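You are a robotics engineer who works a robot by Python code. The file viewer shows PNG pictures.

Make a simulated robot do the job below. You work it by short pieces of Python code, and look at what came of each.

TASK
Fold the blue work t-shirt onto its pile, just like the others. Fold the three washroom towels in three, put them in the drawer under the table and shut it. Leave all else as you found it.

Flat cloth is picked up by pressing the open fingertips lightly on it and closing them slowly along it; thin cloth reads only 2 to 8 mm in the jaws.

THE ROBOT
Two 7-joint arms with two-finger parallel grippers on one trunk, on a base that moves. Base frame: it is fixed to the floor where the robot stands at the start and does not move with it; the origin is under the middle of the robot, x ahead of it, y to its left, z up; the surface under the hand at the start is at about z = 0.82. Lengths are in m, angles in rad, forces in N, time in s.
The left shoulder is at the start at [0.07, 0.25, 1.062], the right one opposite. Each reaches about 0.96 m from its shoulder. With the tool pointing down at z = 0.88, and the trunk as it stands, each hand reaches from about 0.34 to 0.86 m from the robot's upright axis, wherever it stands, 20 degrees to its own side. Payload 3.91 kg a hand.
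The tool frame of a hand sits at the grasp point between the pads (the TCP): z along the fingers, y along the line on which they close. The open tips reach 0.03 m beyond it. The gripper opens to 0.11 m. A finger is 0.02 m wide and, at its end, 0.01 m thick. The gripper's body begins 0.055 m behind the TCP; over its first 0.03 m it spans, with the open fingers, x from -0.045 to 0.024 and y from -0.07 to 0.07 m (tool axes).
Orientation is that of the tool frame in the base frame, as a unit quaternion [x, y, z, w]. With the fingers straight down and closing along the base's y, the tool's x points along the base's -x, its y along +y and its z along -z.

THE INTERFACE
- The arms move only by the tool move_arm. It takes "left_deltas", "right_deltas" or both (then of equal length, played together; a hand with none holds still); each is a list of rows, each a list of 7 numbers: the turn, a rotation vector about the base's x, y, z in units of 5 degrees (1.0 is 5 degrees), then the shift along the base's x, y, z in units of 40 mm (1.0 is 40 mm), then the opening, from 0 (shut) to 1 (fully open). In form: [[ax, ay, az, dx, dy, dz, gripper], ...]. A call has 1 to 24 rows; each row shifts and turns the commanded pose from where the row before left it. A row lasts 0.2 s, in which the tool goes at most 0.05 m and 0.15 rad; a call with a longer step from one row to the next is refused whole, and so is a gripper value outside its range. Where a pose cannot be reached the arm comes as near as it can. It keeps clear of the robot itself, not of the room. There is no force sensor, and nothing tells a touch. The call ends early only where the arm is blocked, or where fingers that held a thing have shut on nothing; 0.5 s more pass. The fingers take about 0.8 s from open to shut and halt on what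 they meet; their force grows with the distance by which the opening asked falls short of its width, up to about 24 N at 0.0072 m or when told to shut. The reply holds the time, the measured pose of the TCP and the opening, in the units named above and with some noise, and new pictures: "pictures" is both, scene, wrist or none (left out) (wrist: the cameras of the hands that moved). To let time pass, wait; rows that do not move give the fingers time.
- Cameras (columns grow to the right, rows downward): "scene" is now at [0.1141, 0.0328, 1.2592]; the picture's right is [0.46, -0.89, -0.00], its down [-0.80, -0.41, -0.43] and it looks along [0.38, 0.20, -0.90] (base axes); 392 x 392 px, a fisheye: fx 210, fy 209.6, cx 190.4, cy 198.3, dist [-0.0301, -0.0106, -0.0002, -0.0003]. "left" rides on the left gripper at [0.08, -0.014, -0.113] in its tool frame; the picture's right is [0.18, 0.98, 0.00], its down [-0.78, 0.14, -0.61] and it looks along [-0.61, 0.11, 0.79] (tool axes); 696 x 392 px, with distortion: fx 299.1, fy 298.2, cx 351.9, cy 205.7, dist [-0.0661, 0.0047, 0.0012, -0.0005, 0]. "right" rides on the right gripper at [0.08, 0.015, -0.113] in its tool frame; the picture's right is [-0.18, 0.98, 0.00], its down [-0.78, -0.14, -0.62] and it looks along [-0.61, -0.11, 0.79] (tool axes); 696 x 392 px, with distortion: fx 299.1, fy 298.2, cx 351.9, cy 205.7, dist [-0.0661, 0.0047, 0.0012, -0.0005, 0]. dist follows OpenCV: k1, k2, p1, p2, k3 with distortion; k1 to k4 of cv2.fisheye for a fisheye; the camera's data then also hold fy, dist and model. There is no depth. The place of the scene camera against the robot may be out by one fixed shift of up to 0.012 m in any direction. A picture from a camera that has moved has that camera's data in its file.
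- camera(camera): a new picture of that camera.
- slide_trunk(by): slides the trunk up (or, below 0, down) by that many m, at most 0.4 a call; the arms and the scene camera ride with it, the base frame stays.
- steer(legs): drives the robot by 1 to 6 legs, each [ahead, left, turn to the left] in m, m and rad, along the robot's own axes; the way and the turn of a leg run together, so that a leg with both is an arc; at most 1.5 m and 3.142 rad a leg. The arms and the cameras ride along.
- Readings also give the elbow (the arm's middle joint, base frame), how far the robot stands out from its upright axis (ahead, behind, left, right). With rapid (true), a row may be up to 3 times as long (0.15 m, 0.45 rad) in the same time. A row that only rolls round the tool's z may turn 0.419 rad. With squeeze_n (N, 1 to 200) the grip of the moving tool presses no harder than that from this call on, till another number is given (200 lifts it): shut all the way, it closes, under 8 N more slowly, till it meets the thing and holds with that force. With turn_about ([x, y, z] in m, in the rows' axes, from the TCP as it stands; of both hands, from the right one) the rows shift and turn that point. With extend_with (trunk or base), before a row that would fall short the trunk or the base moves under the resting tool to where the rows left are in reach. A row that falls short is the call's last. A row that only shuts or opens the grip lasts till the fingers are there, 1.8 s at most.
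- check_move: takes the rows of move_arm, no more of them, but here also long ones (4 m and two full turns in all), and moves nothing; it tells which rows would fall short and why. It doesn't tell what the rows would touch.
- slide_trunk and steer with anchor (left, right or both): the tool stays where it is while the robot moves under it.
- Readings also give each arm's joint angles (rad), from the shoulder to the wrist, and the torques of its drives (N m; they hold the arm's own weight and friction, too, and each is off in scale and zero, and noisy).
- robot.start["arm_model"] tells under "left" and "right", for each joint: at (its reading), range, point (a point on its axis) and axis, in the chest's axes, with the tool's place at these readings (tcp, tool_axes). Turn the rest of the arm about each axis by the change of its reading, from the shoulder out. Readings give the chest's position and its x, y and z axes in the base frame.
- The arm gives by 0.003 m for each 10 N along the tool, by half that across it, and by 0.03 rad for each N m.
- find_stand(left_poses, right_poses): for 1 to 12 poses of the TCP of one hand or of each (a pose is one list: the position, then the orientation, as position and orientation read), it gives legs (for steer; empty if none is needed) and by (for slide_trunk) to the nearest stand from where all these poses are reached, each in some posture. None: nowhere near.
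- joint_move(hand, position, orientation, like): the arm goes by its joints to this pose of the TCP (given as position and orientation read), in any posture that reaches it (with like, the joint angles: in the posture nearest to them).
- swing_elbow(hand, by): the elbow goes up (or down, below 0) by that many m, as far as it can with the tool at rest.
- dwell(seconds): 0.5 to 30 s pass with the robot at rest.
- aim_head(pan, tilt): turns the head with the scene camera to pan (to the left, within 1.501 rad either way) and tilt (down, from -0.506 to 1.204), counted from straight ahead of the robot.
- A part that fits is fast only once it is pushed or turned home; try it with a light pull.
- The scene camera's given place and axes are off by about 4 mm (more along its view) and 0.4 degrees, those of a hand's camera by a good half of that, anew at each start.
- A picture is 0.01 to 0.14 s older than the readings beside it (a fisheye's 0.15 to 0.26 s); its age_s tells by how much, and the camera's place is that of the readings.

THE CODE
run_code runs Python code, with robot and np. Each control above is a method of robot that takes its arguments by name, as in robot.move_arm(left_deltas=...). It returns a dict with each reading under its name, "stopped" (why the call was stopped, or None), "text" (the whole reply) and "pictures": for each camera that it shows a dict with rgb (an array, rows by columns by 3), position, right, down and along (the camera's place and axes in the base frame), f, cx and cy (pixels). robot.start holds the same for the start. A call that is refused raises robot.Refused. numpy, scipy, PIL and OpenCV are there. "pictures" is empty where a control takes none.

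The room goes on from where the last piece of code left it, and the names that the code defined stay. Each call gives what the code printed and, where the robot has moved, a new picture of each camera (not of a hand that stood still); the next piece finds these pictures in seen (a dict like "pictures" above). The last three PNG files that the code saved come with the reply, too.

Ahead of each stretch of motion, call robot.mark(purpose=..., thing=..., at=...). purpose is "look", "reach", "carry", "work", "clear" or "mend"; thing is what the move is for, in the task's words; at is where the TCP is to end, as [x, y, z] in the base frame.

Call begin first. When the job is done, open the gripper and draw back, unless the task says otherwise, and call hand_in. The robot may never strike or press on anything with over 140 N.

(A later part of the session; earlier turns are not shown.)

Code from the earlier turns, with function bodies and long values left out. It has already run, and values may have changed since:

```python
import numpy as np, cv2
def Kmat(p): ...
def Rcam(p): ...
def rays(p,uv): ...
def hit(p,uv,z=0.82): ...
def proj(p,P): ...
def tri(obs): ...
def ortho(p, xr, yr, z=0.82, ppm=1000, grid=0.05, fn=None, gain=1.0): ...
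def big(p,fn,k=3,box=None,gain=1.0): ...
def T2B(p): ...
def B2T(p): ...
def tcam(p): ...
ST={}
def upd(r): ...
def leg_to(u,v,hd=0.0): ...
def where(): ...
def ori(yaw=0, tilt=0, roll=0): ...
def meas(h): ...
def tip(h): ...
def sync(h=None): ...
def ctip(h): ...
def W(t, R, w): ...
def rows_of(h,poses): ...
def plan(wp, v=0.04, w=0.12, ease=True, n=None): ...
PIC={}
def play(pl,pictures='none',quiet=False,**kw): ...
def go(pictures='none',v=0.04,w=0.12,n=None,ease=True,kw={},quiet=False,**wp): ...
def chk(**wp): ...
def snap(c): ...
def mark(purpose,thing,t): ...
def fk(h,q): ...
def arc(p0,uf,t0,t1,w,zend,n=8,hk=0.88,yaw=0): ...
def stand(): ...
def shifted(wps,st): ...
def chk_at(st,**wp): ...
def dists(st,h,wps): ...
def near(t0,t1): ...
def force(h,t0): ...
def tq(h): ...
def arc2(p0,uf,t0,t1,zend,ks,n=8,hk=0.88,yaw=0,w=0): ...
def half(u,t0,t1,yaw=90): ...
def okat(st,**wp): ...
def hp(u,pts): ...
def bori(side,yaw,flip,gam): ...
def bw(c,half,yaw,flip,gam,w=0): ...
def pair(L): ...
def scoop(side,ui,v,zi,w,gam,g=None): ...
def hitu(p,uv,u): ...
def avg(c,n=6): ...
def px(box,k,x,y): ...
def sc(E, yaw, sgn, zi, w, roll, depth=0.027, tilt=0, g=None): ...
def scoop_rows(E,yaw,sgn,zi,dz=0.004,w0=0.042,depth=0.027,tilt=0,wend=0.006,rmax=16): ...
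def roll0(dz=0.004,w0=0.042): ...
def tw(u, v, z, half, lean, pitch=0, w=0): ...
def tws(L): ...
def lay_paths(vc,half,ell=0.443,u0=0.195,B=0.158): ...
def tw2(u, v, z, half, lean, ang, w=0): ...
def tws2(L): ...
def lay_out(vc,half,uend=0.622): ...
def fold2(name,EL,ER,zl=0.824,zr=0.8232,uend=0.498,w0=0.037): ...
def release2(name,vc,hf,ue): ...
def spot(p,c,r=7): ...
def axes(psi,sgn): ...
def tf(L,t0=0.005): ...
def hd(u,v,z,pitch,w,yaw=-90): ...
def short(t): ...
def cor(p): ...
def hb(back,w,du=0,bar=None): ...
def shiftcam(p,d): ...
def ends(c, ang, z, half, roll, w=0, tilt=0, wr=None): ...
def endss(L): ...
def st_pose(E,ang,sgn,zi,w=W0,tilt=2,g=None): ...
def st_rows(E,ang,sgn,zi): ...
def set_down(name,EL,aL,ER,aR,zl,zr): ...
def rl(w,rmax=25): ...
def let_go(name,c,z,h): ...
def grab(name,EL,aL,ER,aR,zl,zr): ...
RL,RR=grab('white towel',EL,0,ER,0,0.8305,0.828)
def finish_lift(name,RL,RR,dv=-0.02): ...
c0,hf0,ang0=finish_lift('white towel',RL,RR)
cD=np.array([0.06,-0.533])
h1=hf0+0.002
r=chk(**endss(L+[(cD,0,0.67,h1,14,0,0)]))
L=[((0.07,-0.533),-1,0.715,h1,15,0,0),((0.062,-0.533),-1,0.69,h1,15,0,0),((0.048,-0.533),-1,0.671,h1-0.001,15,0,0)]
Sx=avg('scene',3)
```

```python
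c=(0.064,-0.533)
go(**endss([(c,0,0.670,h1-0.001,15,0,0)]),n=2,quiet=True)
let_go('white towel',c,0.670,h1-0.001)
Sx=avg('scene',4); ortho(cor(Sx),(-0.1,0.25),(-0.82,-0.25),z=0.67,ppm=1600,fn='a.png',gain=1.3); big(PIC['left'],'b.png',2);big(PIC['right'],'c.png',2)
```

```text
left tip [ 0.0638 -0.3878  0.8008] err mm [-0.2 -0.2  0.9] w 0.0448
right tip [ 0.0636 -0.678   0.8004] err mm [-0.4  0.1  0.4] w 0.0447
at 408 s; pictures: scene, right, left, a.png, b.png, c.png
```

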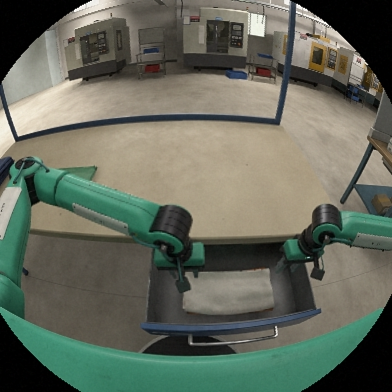

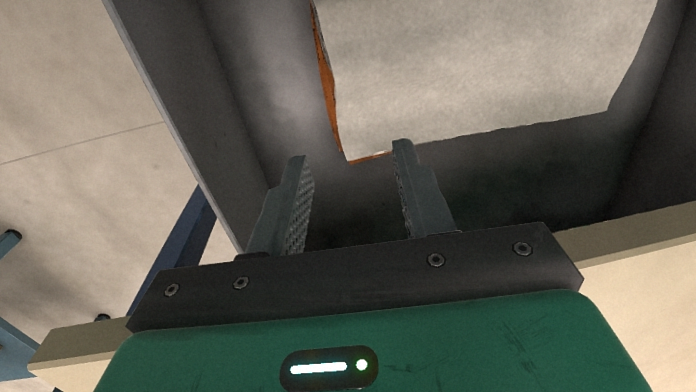

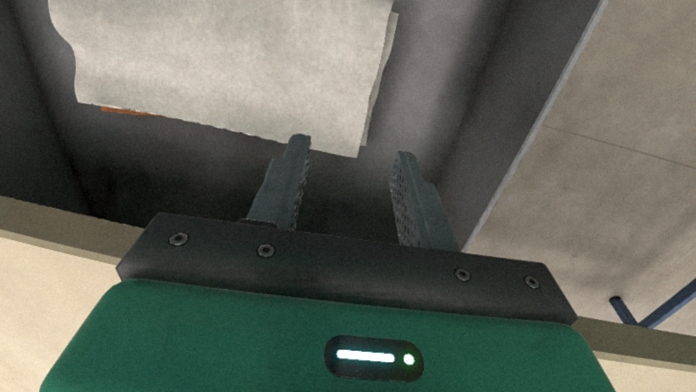

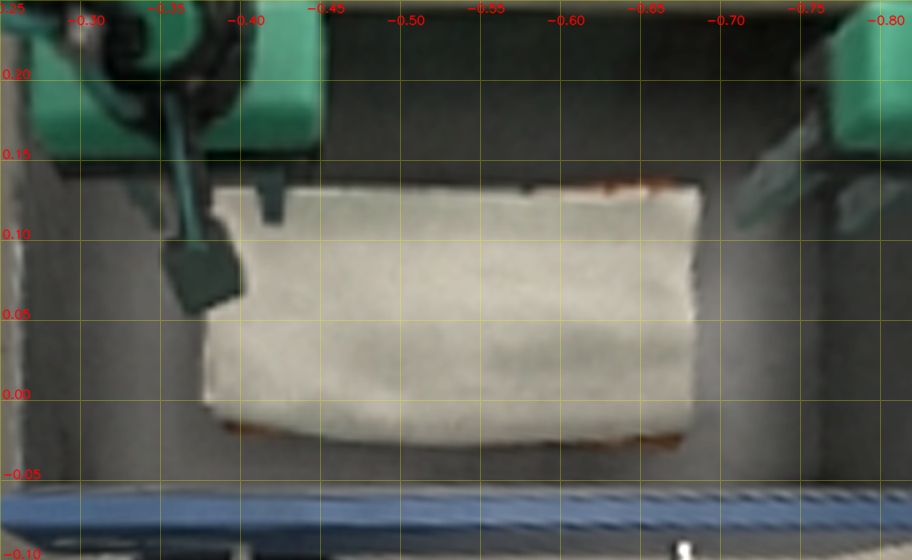

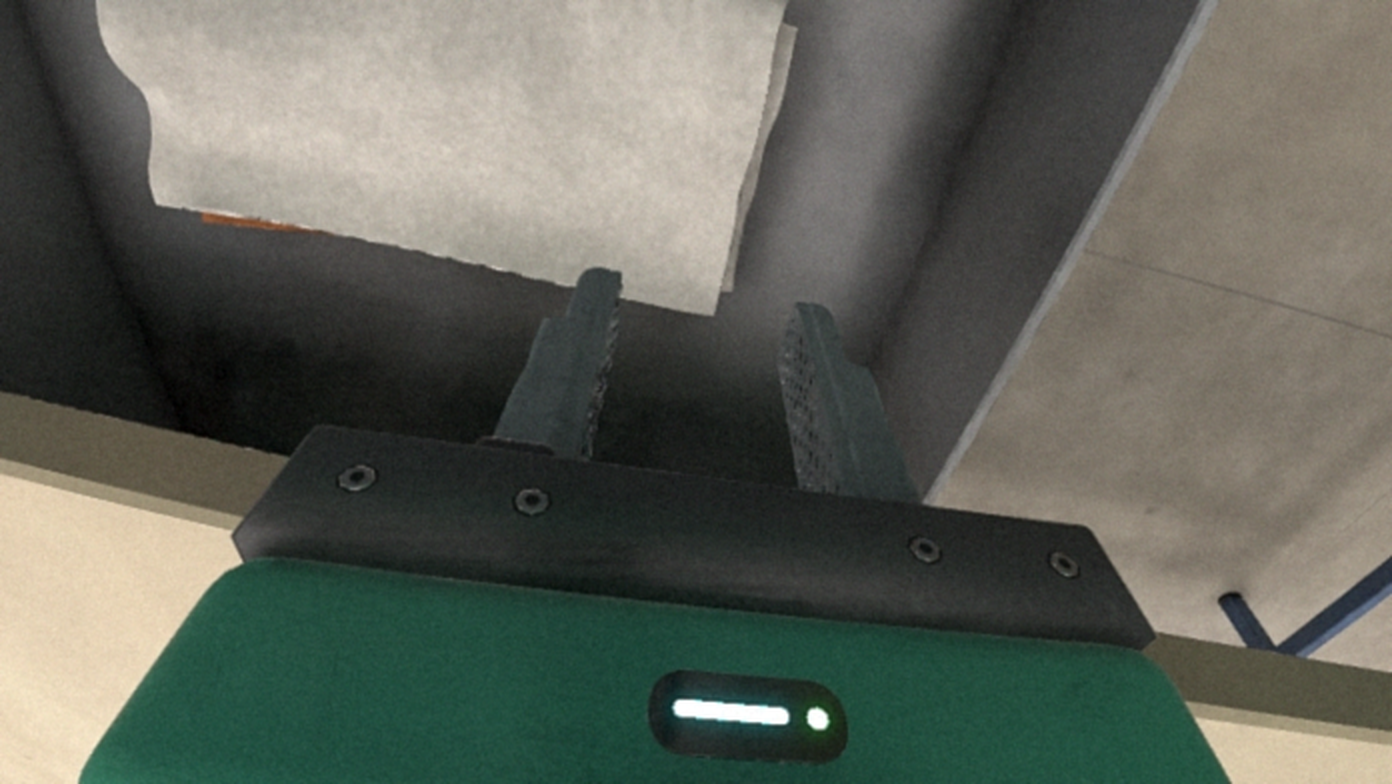

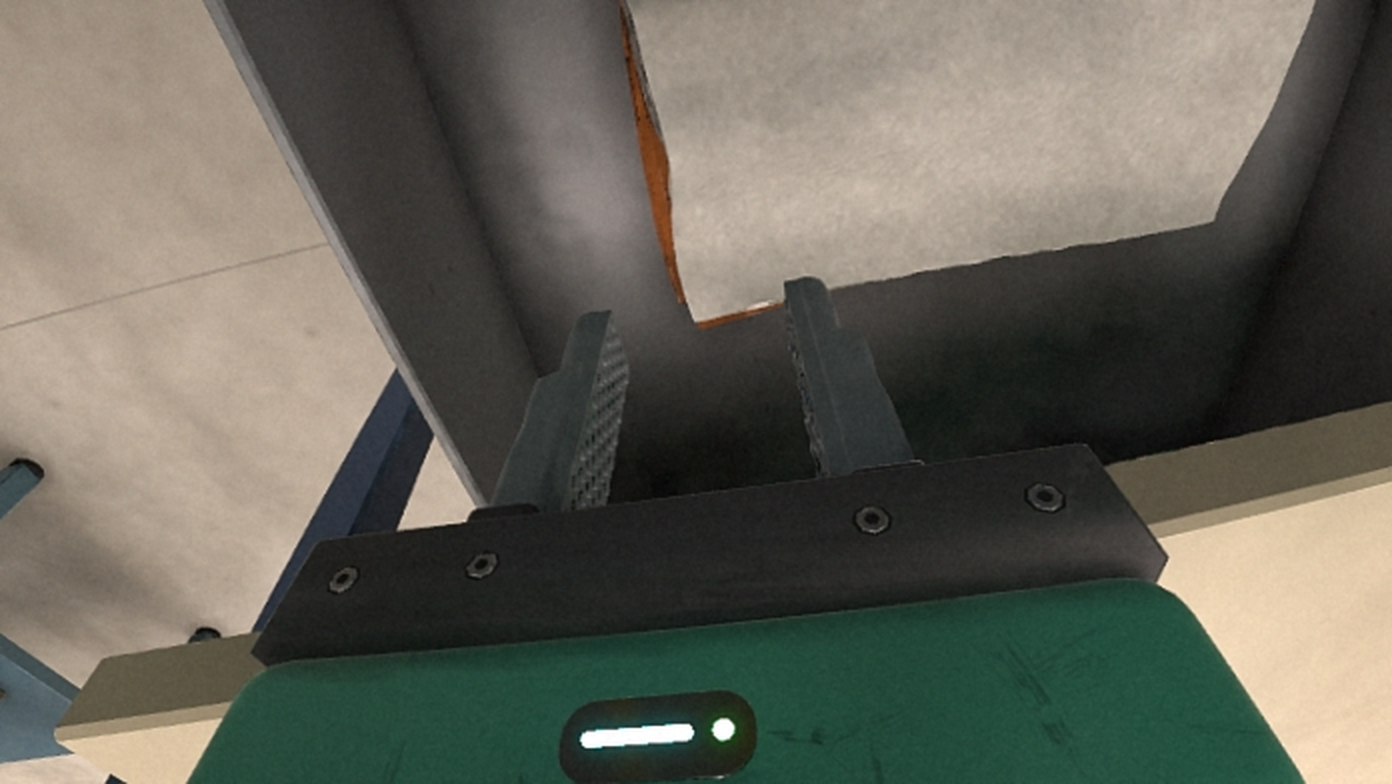

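```python
cG=(0.437,0.151); stG=np.array([-0.315,0.03]); d=stG-stand()[:2]; cH=(cG[0]-d[0],cG[1]-d[1])
L=[((0.085,-0.52),0,0.88,0.147,5,0.046,0),((0.22,-0.42),0,0.925,0.149,5,0.046,1),(cH,0,0.925,0.148,6,0.046,3)]
r=chk(**endss(L))
mark('reach','green towel',[0.437,0.30,0.955])
go(**endss(L),v=0.045)
r=upd(robot.steer(legs=[leg_to(*stG,0.0)])); sync(); where()
L1=avg('left',3);R1=avg('right',3); S_g=avg('scene',4)
ortho(L1,(0.33,0.60),(0.2,0.4),z=0.835,ppm=3200,grid=0.02,fn='a.png')
ortho(R1,(0.33,0.60),(-0.1,0.1),z=0.835,ppm=3200,grid=0.02,fn='b.png')
big(S_g,'c.png',2.5,gain=1.1)
```

```text
every row is in reach
left tip [ 0.4368 -0.1223  0.9249] err mm [ 0.1  0.8 -0.1] w 0.0448
right tip [ 0.437  -0.4183  0.9257] err mm [0.2 0.8 0.7] w 0.0447
base T [-0.311  0.027] -0.004 chest z 1.1171 t 415.0
left [0.4374 0.2984 0.9553] w 0.0448 z [ 0.05 -0.11 -0.99] y [ 0.01  0.99 -0.11] q [ 1.66  0.62 -1.66  1.16 -1.43  1.47 -2.61] elb [0.09 0.49 1.15]
right [ 0.4365 -0.0035  0.9555] w 0.0447 z [ 0.05  0.11 -0.99] y [-0.    0.99  0.11] q [ 1.65  0.18 -1.63  1.   -1.45  1.45 -2.34] elb [ 0.15 -0.28  1.15]
at 415 s; pictures: scene, right, left, a.png, b.png, c.png
```

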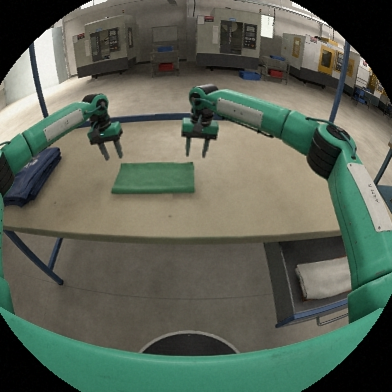

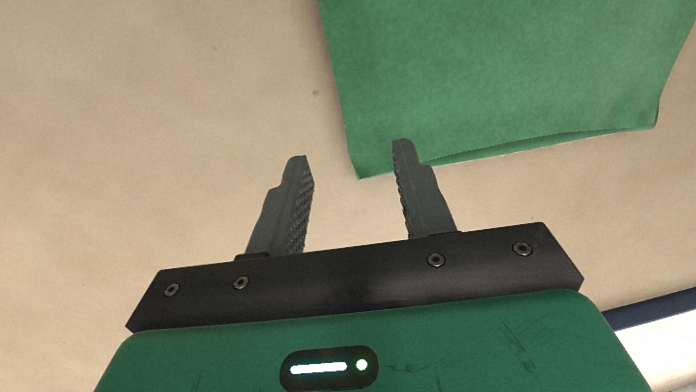

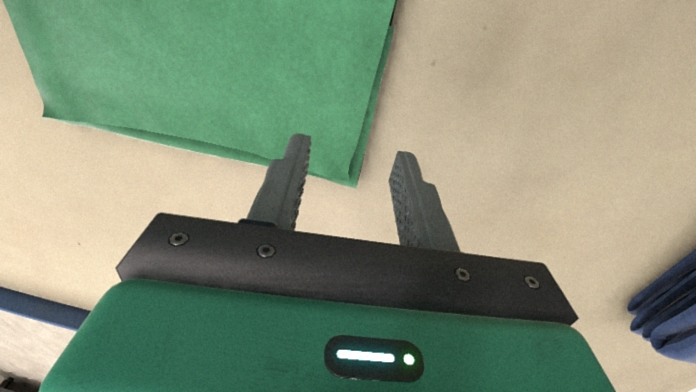

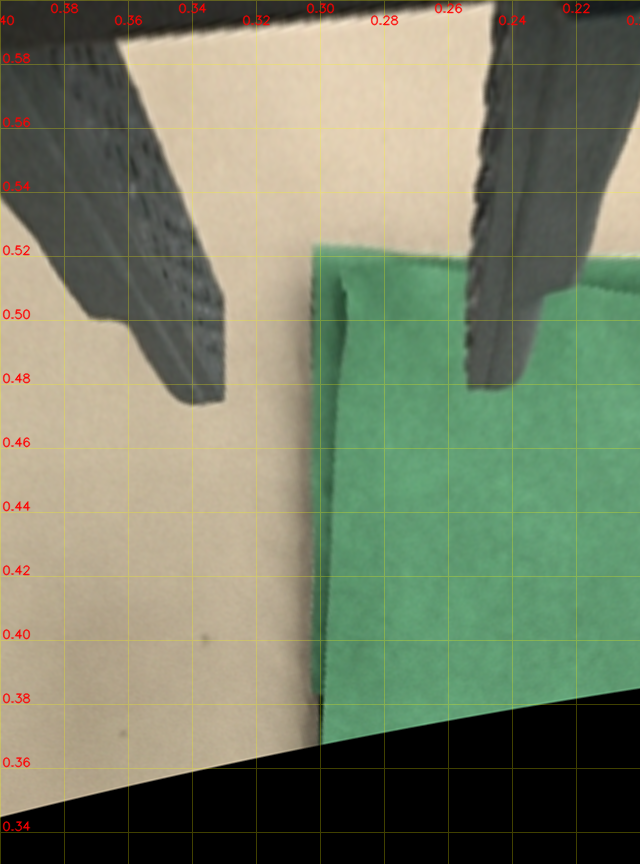

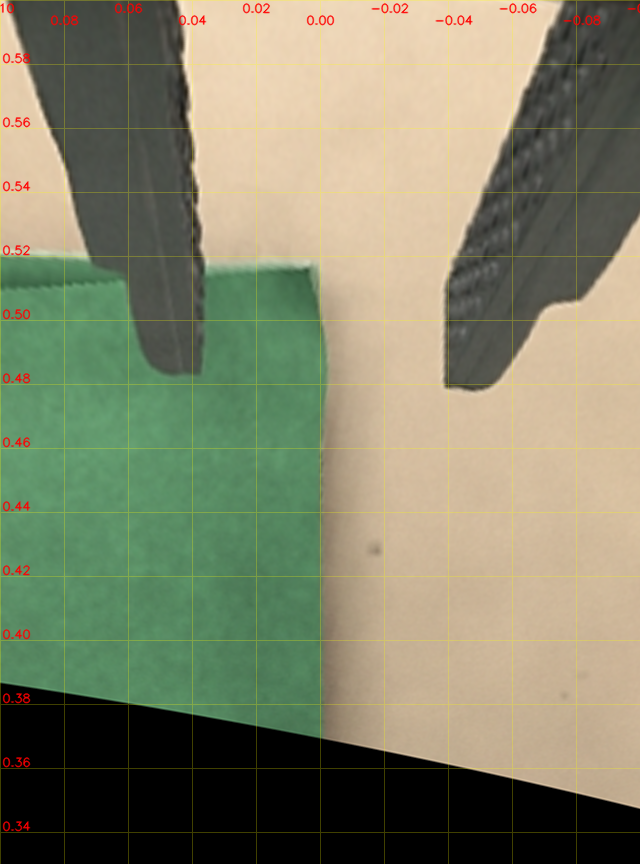

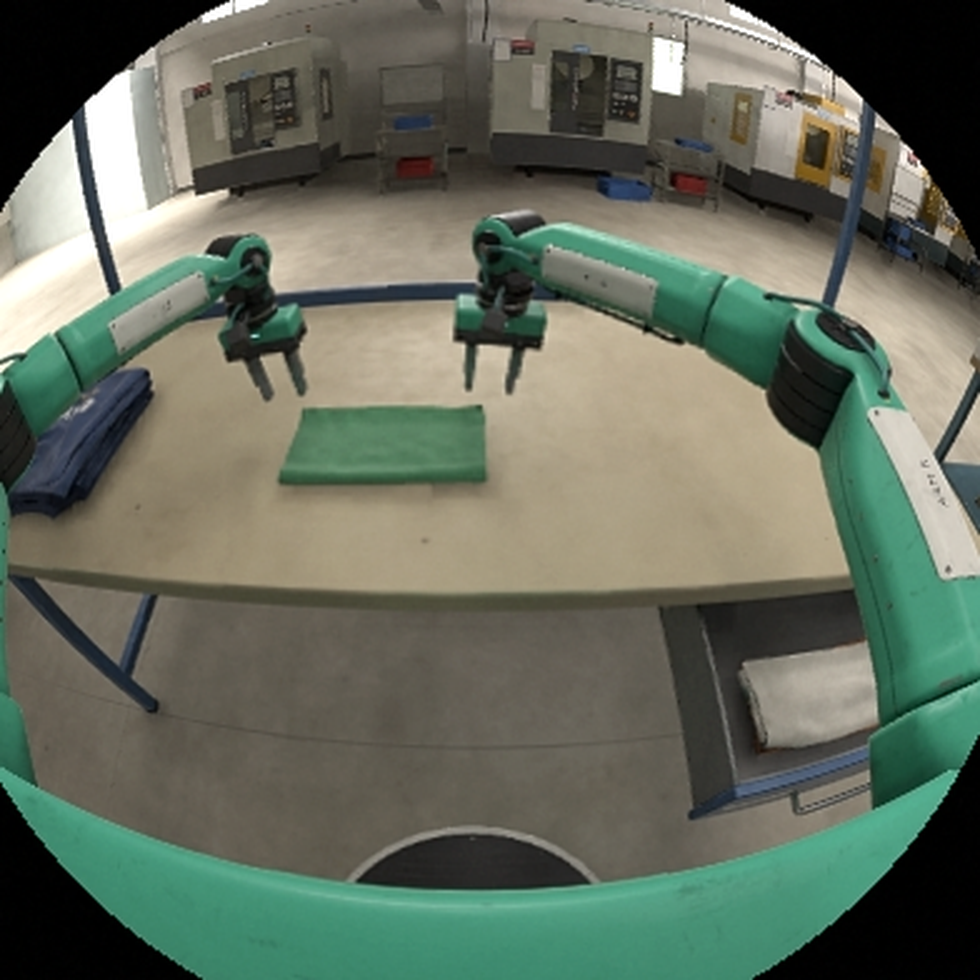

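```python
DEP=0.037; W0=0.048
def st_pose(E,ang,sgn,zi,w=None,tilt=2,g=None):
    w=W0 if w is None else w
    return sc(E,ang,sgn,zi,w,rl(w),DEP,tilt,g)
EL=np.array([0.44,0.301]); ER=np.array([0.438,-0.0005])
RL,RR=grab('green towel',EL,0,ER,0,0.830,0.8275)
```

```text
left tip [0.4397 0.2866 0.8312] err mm [-0.5 -1.   4.6] w 0.0479
right tip [0.4377 0.0117 0.8286] err mm [-0.6 -1.2  4.4] w 0.0477
left outer [0.4397 0.3103 0.8278] inner [0.4397 0.2629 0.8347]
right outer [ 0.4377 -0.0119  0.825 ] inner [0.4376 0.0353 0.8321]
0.8301404368625198 0.8274512772937253
left tip [0.4401 0.2778 0.8317] err mm [-0.1  0.3  4.8] w 0.0267
right tip [0.4379 0.0199 0.8292] err mm [-0.3 -3.2  5. ] w 0.0272
at 418 s; pictures: scene, right, left, a.png, b.png
```

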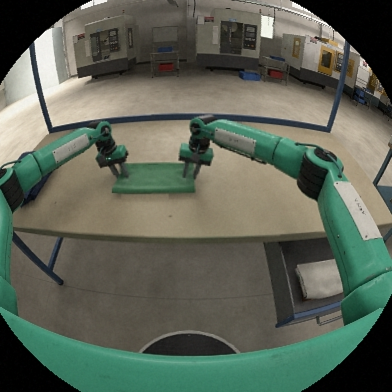

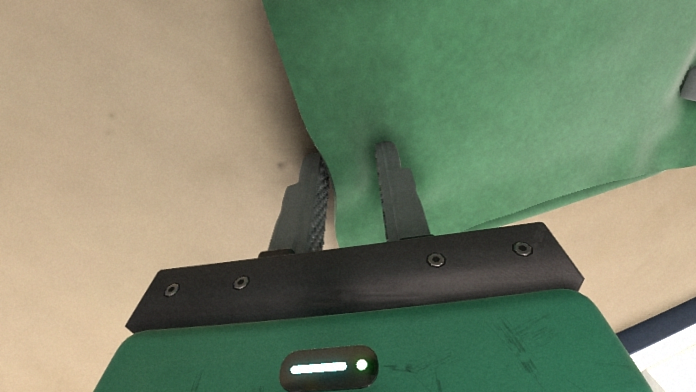

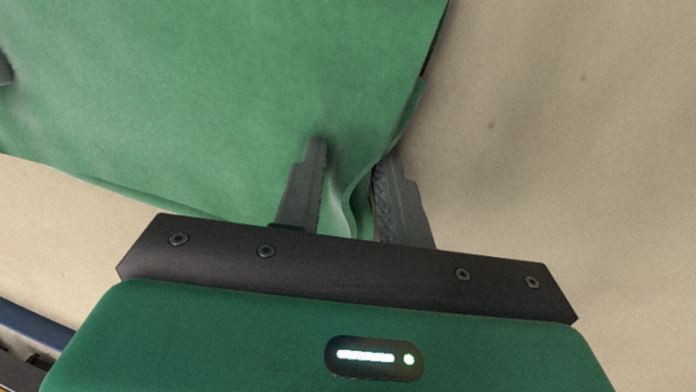

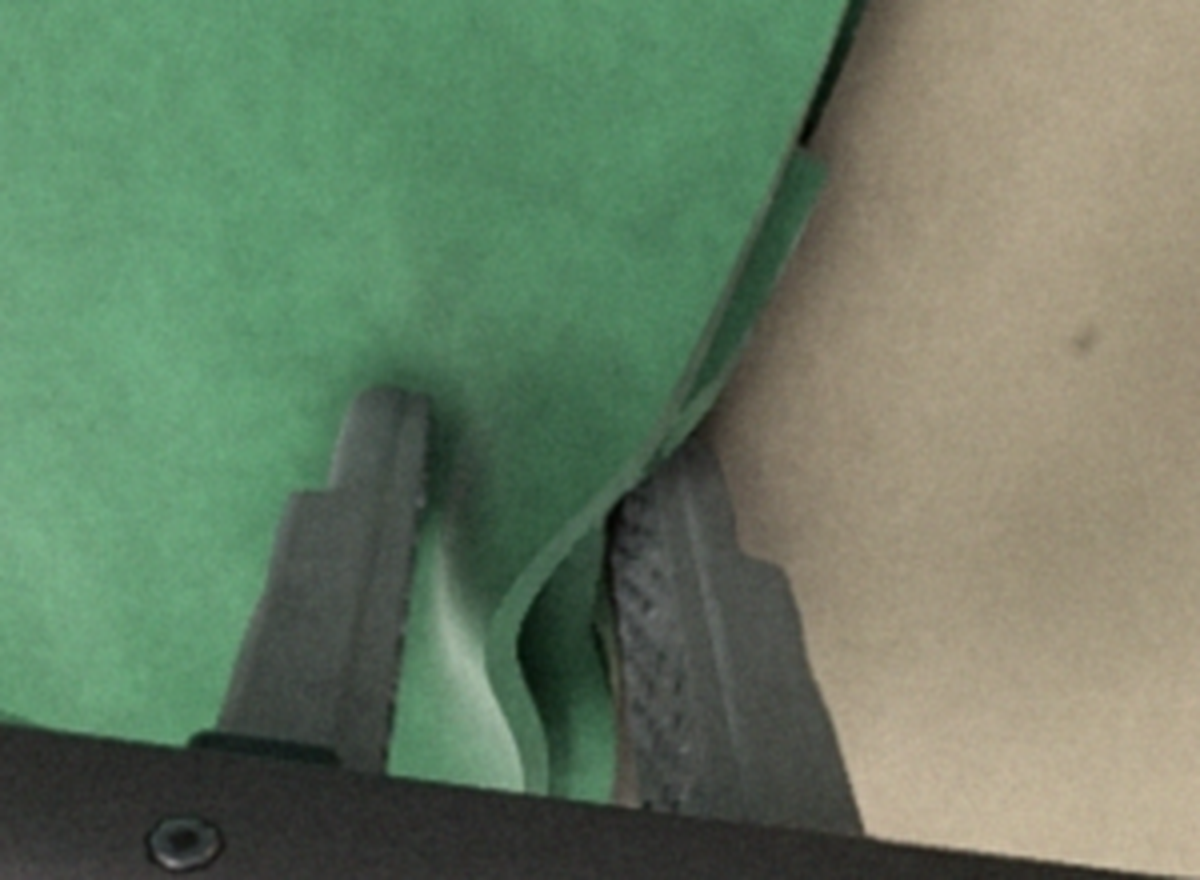

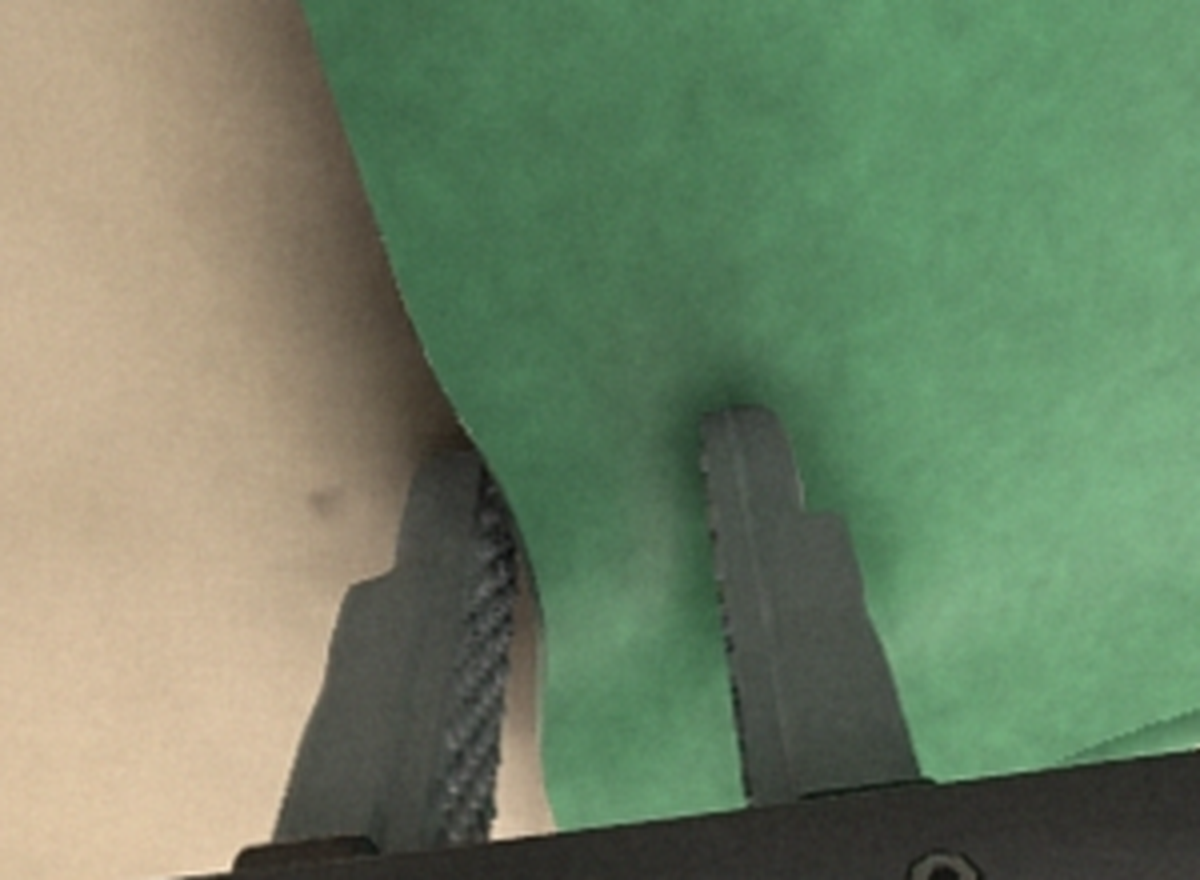

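```python
c0,hf0,ang0=finish_lift('green towel',RL,RR)
```

```text
left tip [0.4403 0.2716 0.8331] err mm [0.3 2.1 5.5] w 0.0125
right tip [0.4378 0.0295 0.8292] err mm [-0.3 -1.5  4.3] w 0.0083
[0.439      0.15025    0.82626015] 0.11919204170698389 -0.48070702439789476
left tip [0.4148 0.2513 0.9209] err mm [-0.2 -1.2  0.9] w 0.0118
right tip [0.4127 0.0069 0.9198] err mm [-0.3 -1.1 -0.2] w 0.0078
at 422 s; pictures: scene, right, left, a.png, b.png, c.png
```

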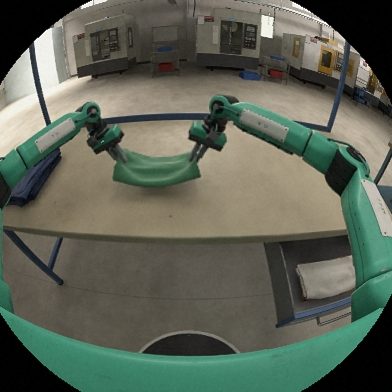

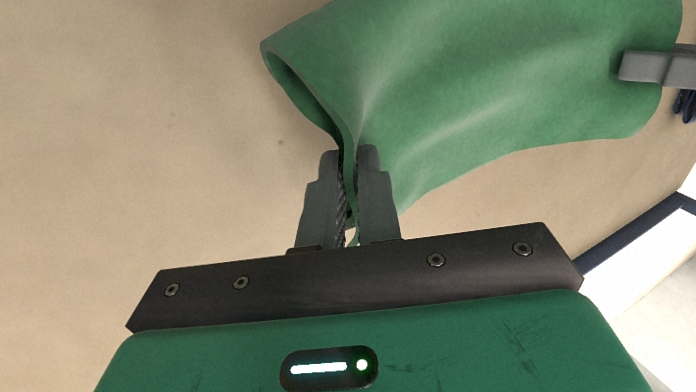

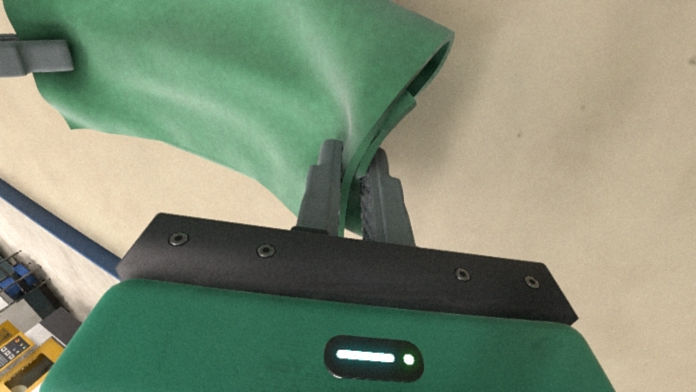

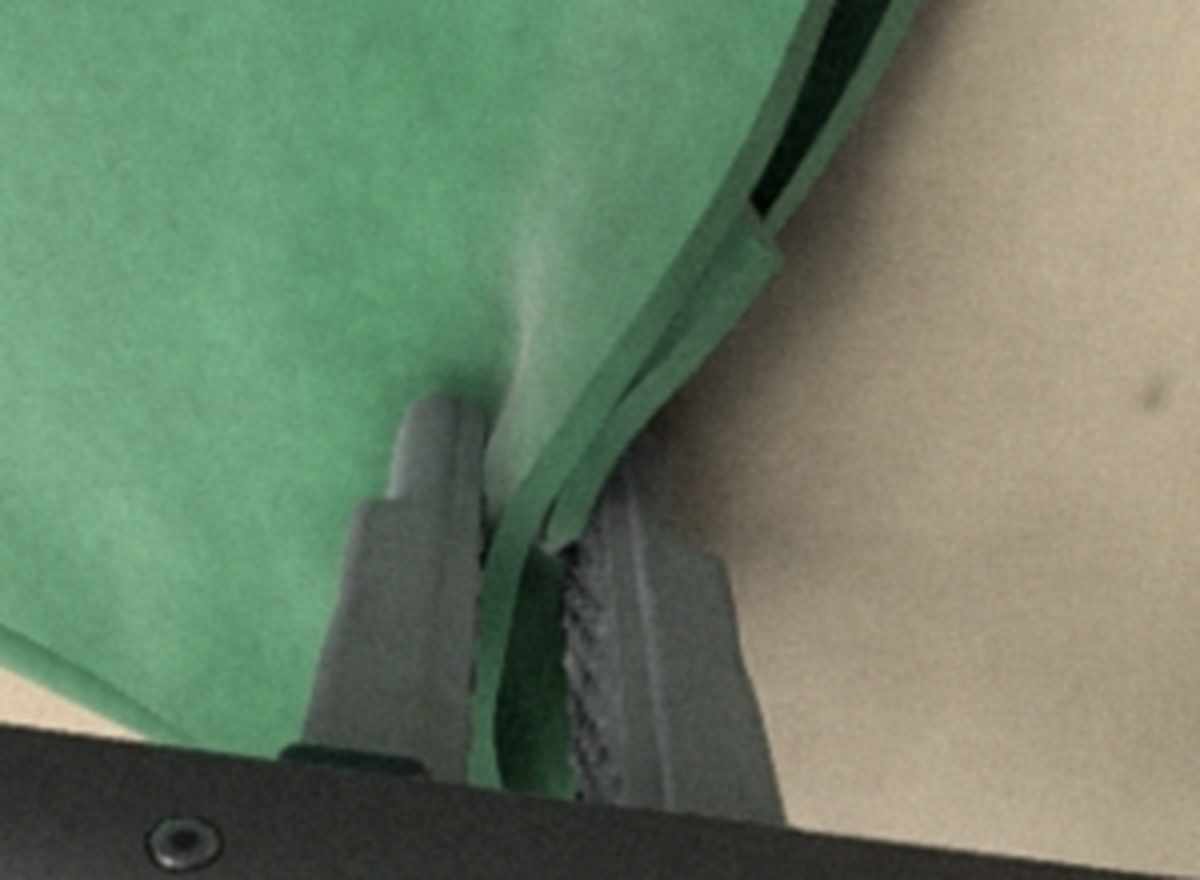

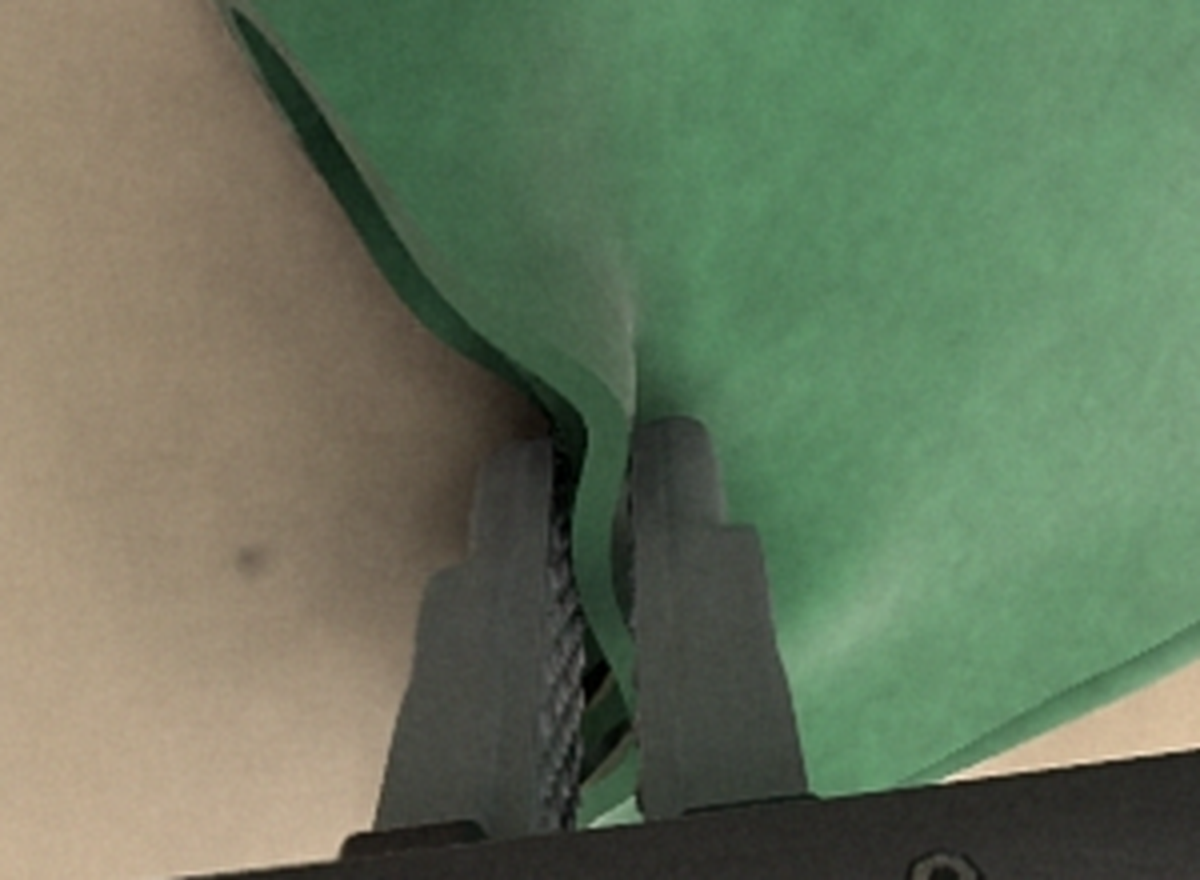

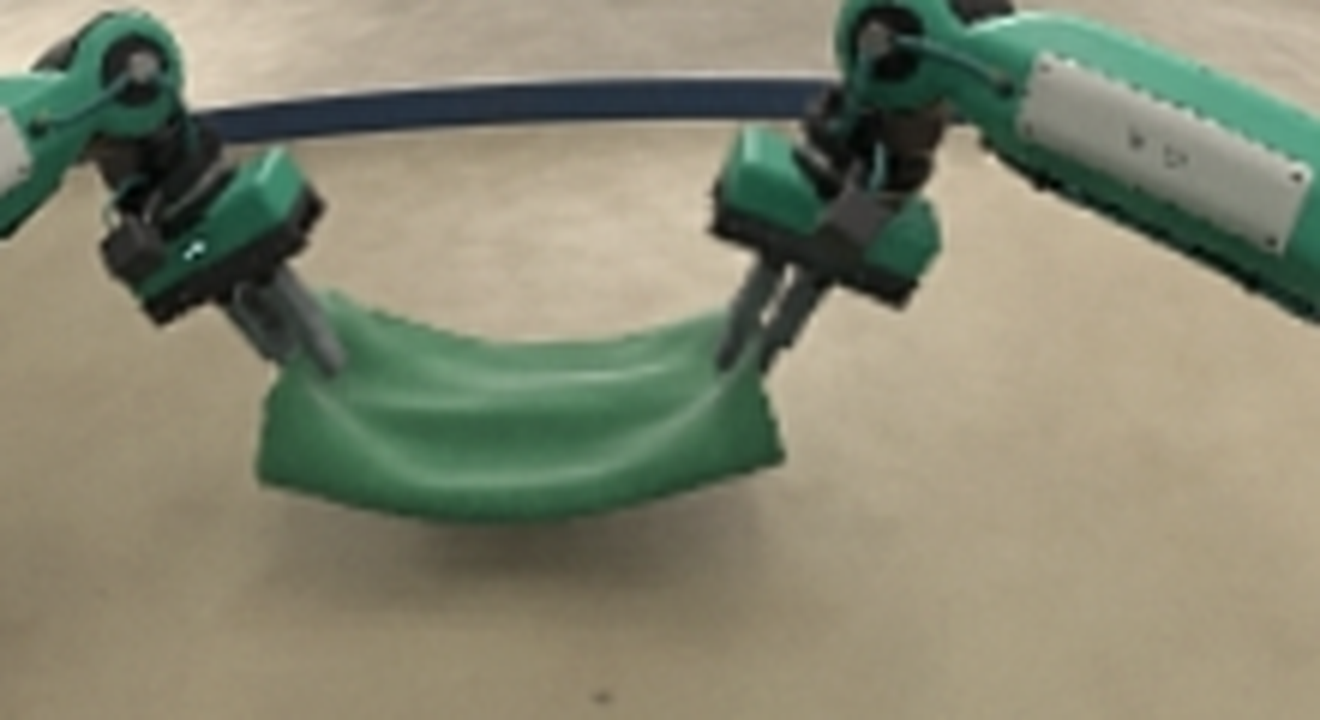

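```python
r=upd(robot.steer(legs=[leg_to(-0.485,-0.535,0.0)])); sync(); where()
cD=np.array([0.06,-0.533]); h1=hf0+0.003
if min(ST['left_grip_width'],ST['right_grip_width'])>0.005:
    L=[((0.12,-0.505),0,0.915,h1,19,0,1),(cD+[0.002,0],0,0.86,h1,16,0,0),(cD+[0.006,0],0,0.765,h1,15,0,0)]
    r=chk(**endss(L+[(cD,0,0.685,h1,14,0,0)]))
    if 'every row' in r['text']:
        go(**endss(L),v=0.034,pictures='both')
        Sx=avg('scene',3); big(Sx,'a.png',6,box=(100,170,280,300),gain=1.3); big(PIC['left'],'b.png',2);big(PIC['right'],'c.png',2)
```

```text
base T [-0.486 -0.546] 0.01 chest z 1.1168 t 425.3
left [ 0.2405 -0.3026  0.9479] w 0.0118 z [ 0.03 -0.4  -0.91] y [-0.    0.91 -0.4 ] q [ 1.56  0.7  -1.52  1.25 -1.26  1.36 -2.62] elb [-0.1  -0.05  1.11]
right [ 0.2404 -0.5707  0.9476] w 0.0078 z [ 0.04  0.41 -0.91] y [-0.    0.91  0.41] q [ 1.54  0.35 -1.49  1.2  -1.37  1.28 -2.32] elb [-0.03 -0.91  1.11]
every row is in reach
left tip [ 0.0656 -0.4111  0.7653] err mm [-0.3 -0.2  0.3] w 0.0118
right tip [ 0.0653 -0.6553  0.7642] err mm [-0.9 -0.1 -0.8] w 0.0077
at 428 s; pictures: scene, right, left, a.png, b.png, c.png
```

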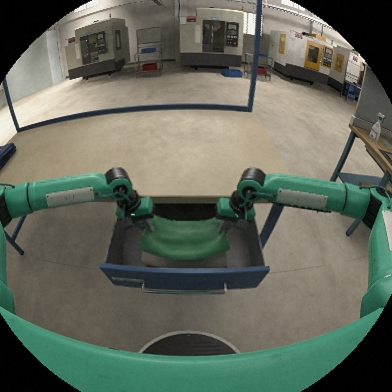

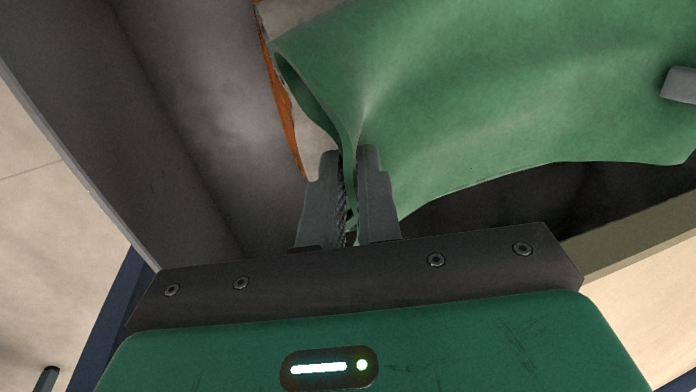

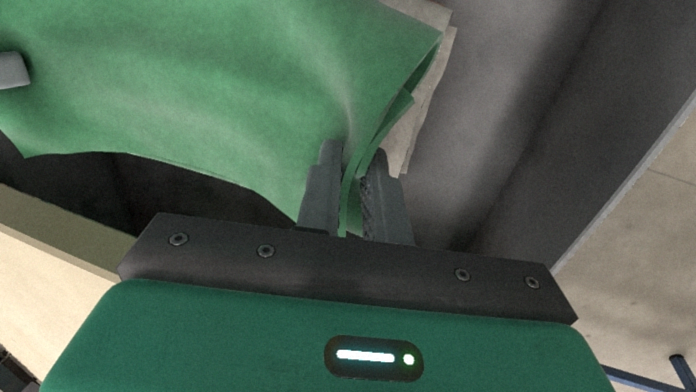

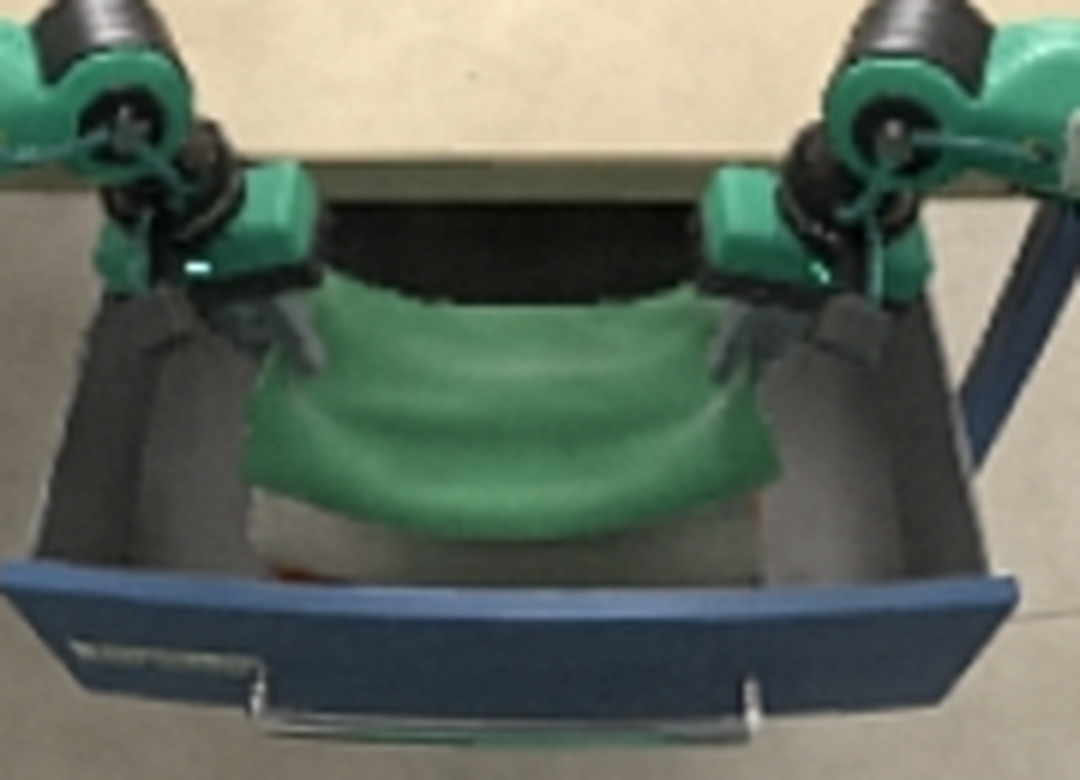

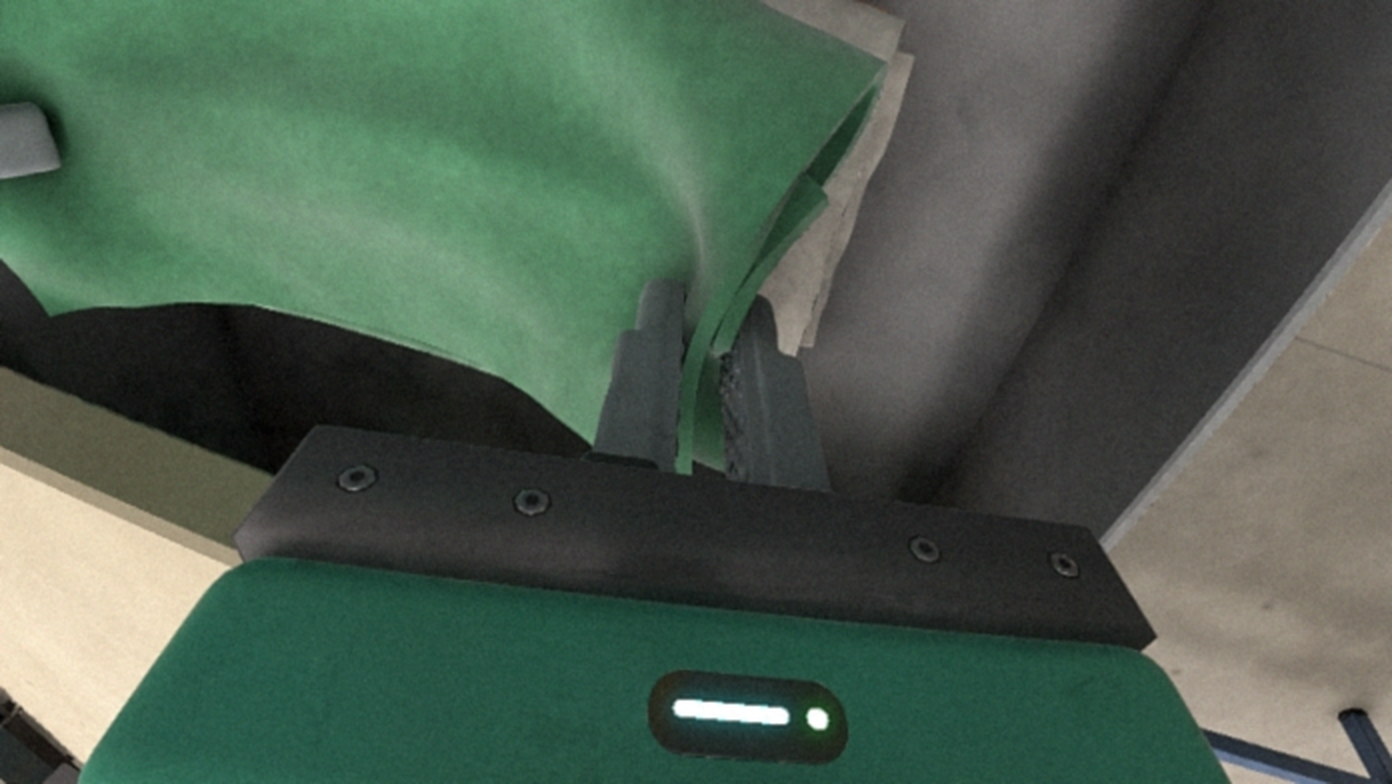

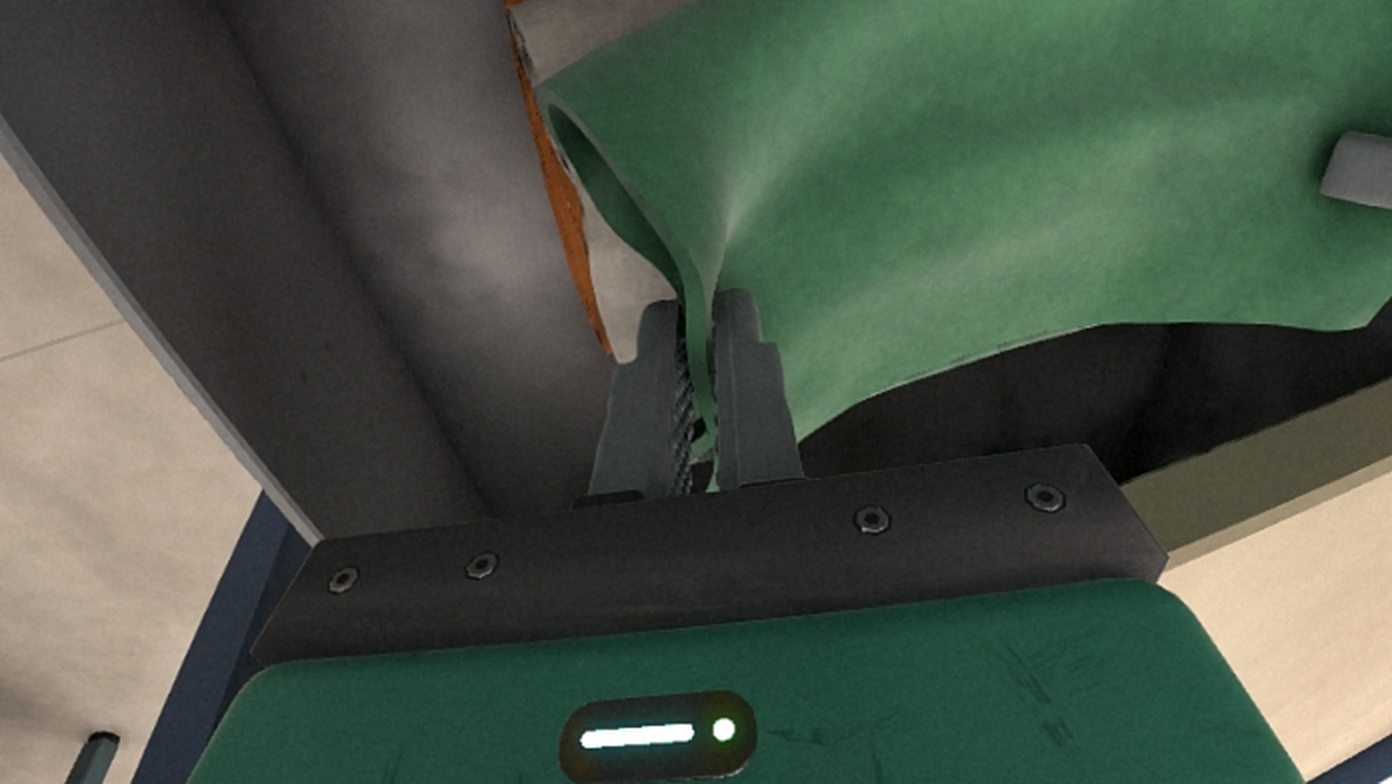

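```python
h2=h1+0.003
L=[((0.07,-0.533),0,0.735,h2,15,0,0),((0.062,-0.533),0,0.71,h2,15,0,0),((0.05,-0.533),0,0.691,h2,15,0,0)]
go(**endss(L),v=0.018,pictures='both')
Sx=avg('scene',3); big(Sx,'a.png',6,box=(100,170,280,300),gain=1.3); big(PIC['left'],'b.png',2);big(PIC['right'],'c.png',2)
```

```text
left tip [ 0.0491 -0.4085  0.6909] err mm [-0.7 -0.6 -0.1] w 0.0118
right tip [ 0.0497 -0.6583  0.6916] err mm [-0.5 -0.1  0.6] w 0.0077
at 430 s; pictures: scene, right, left, a.png, b.png, c.png
```

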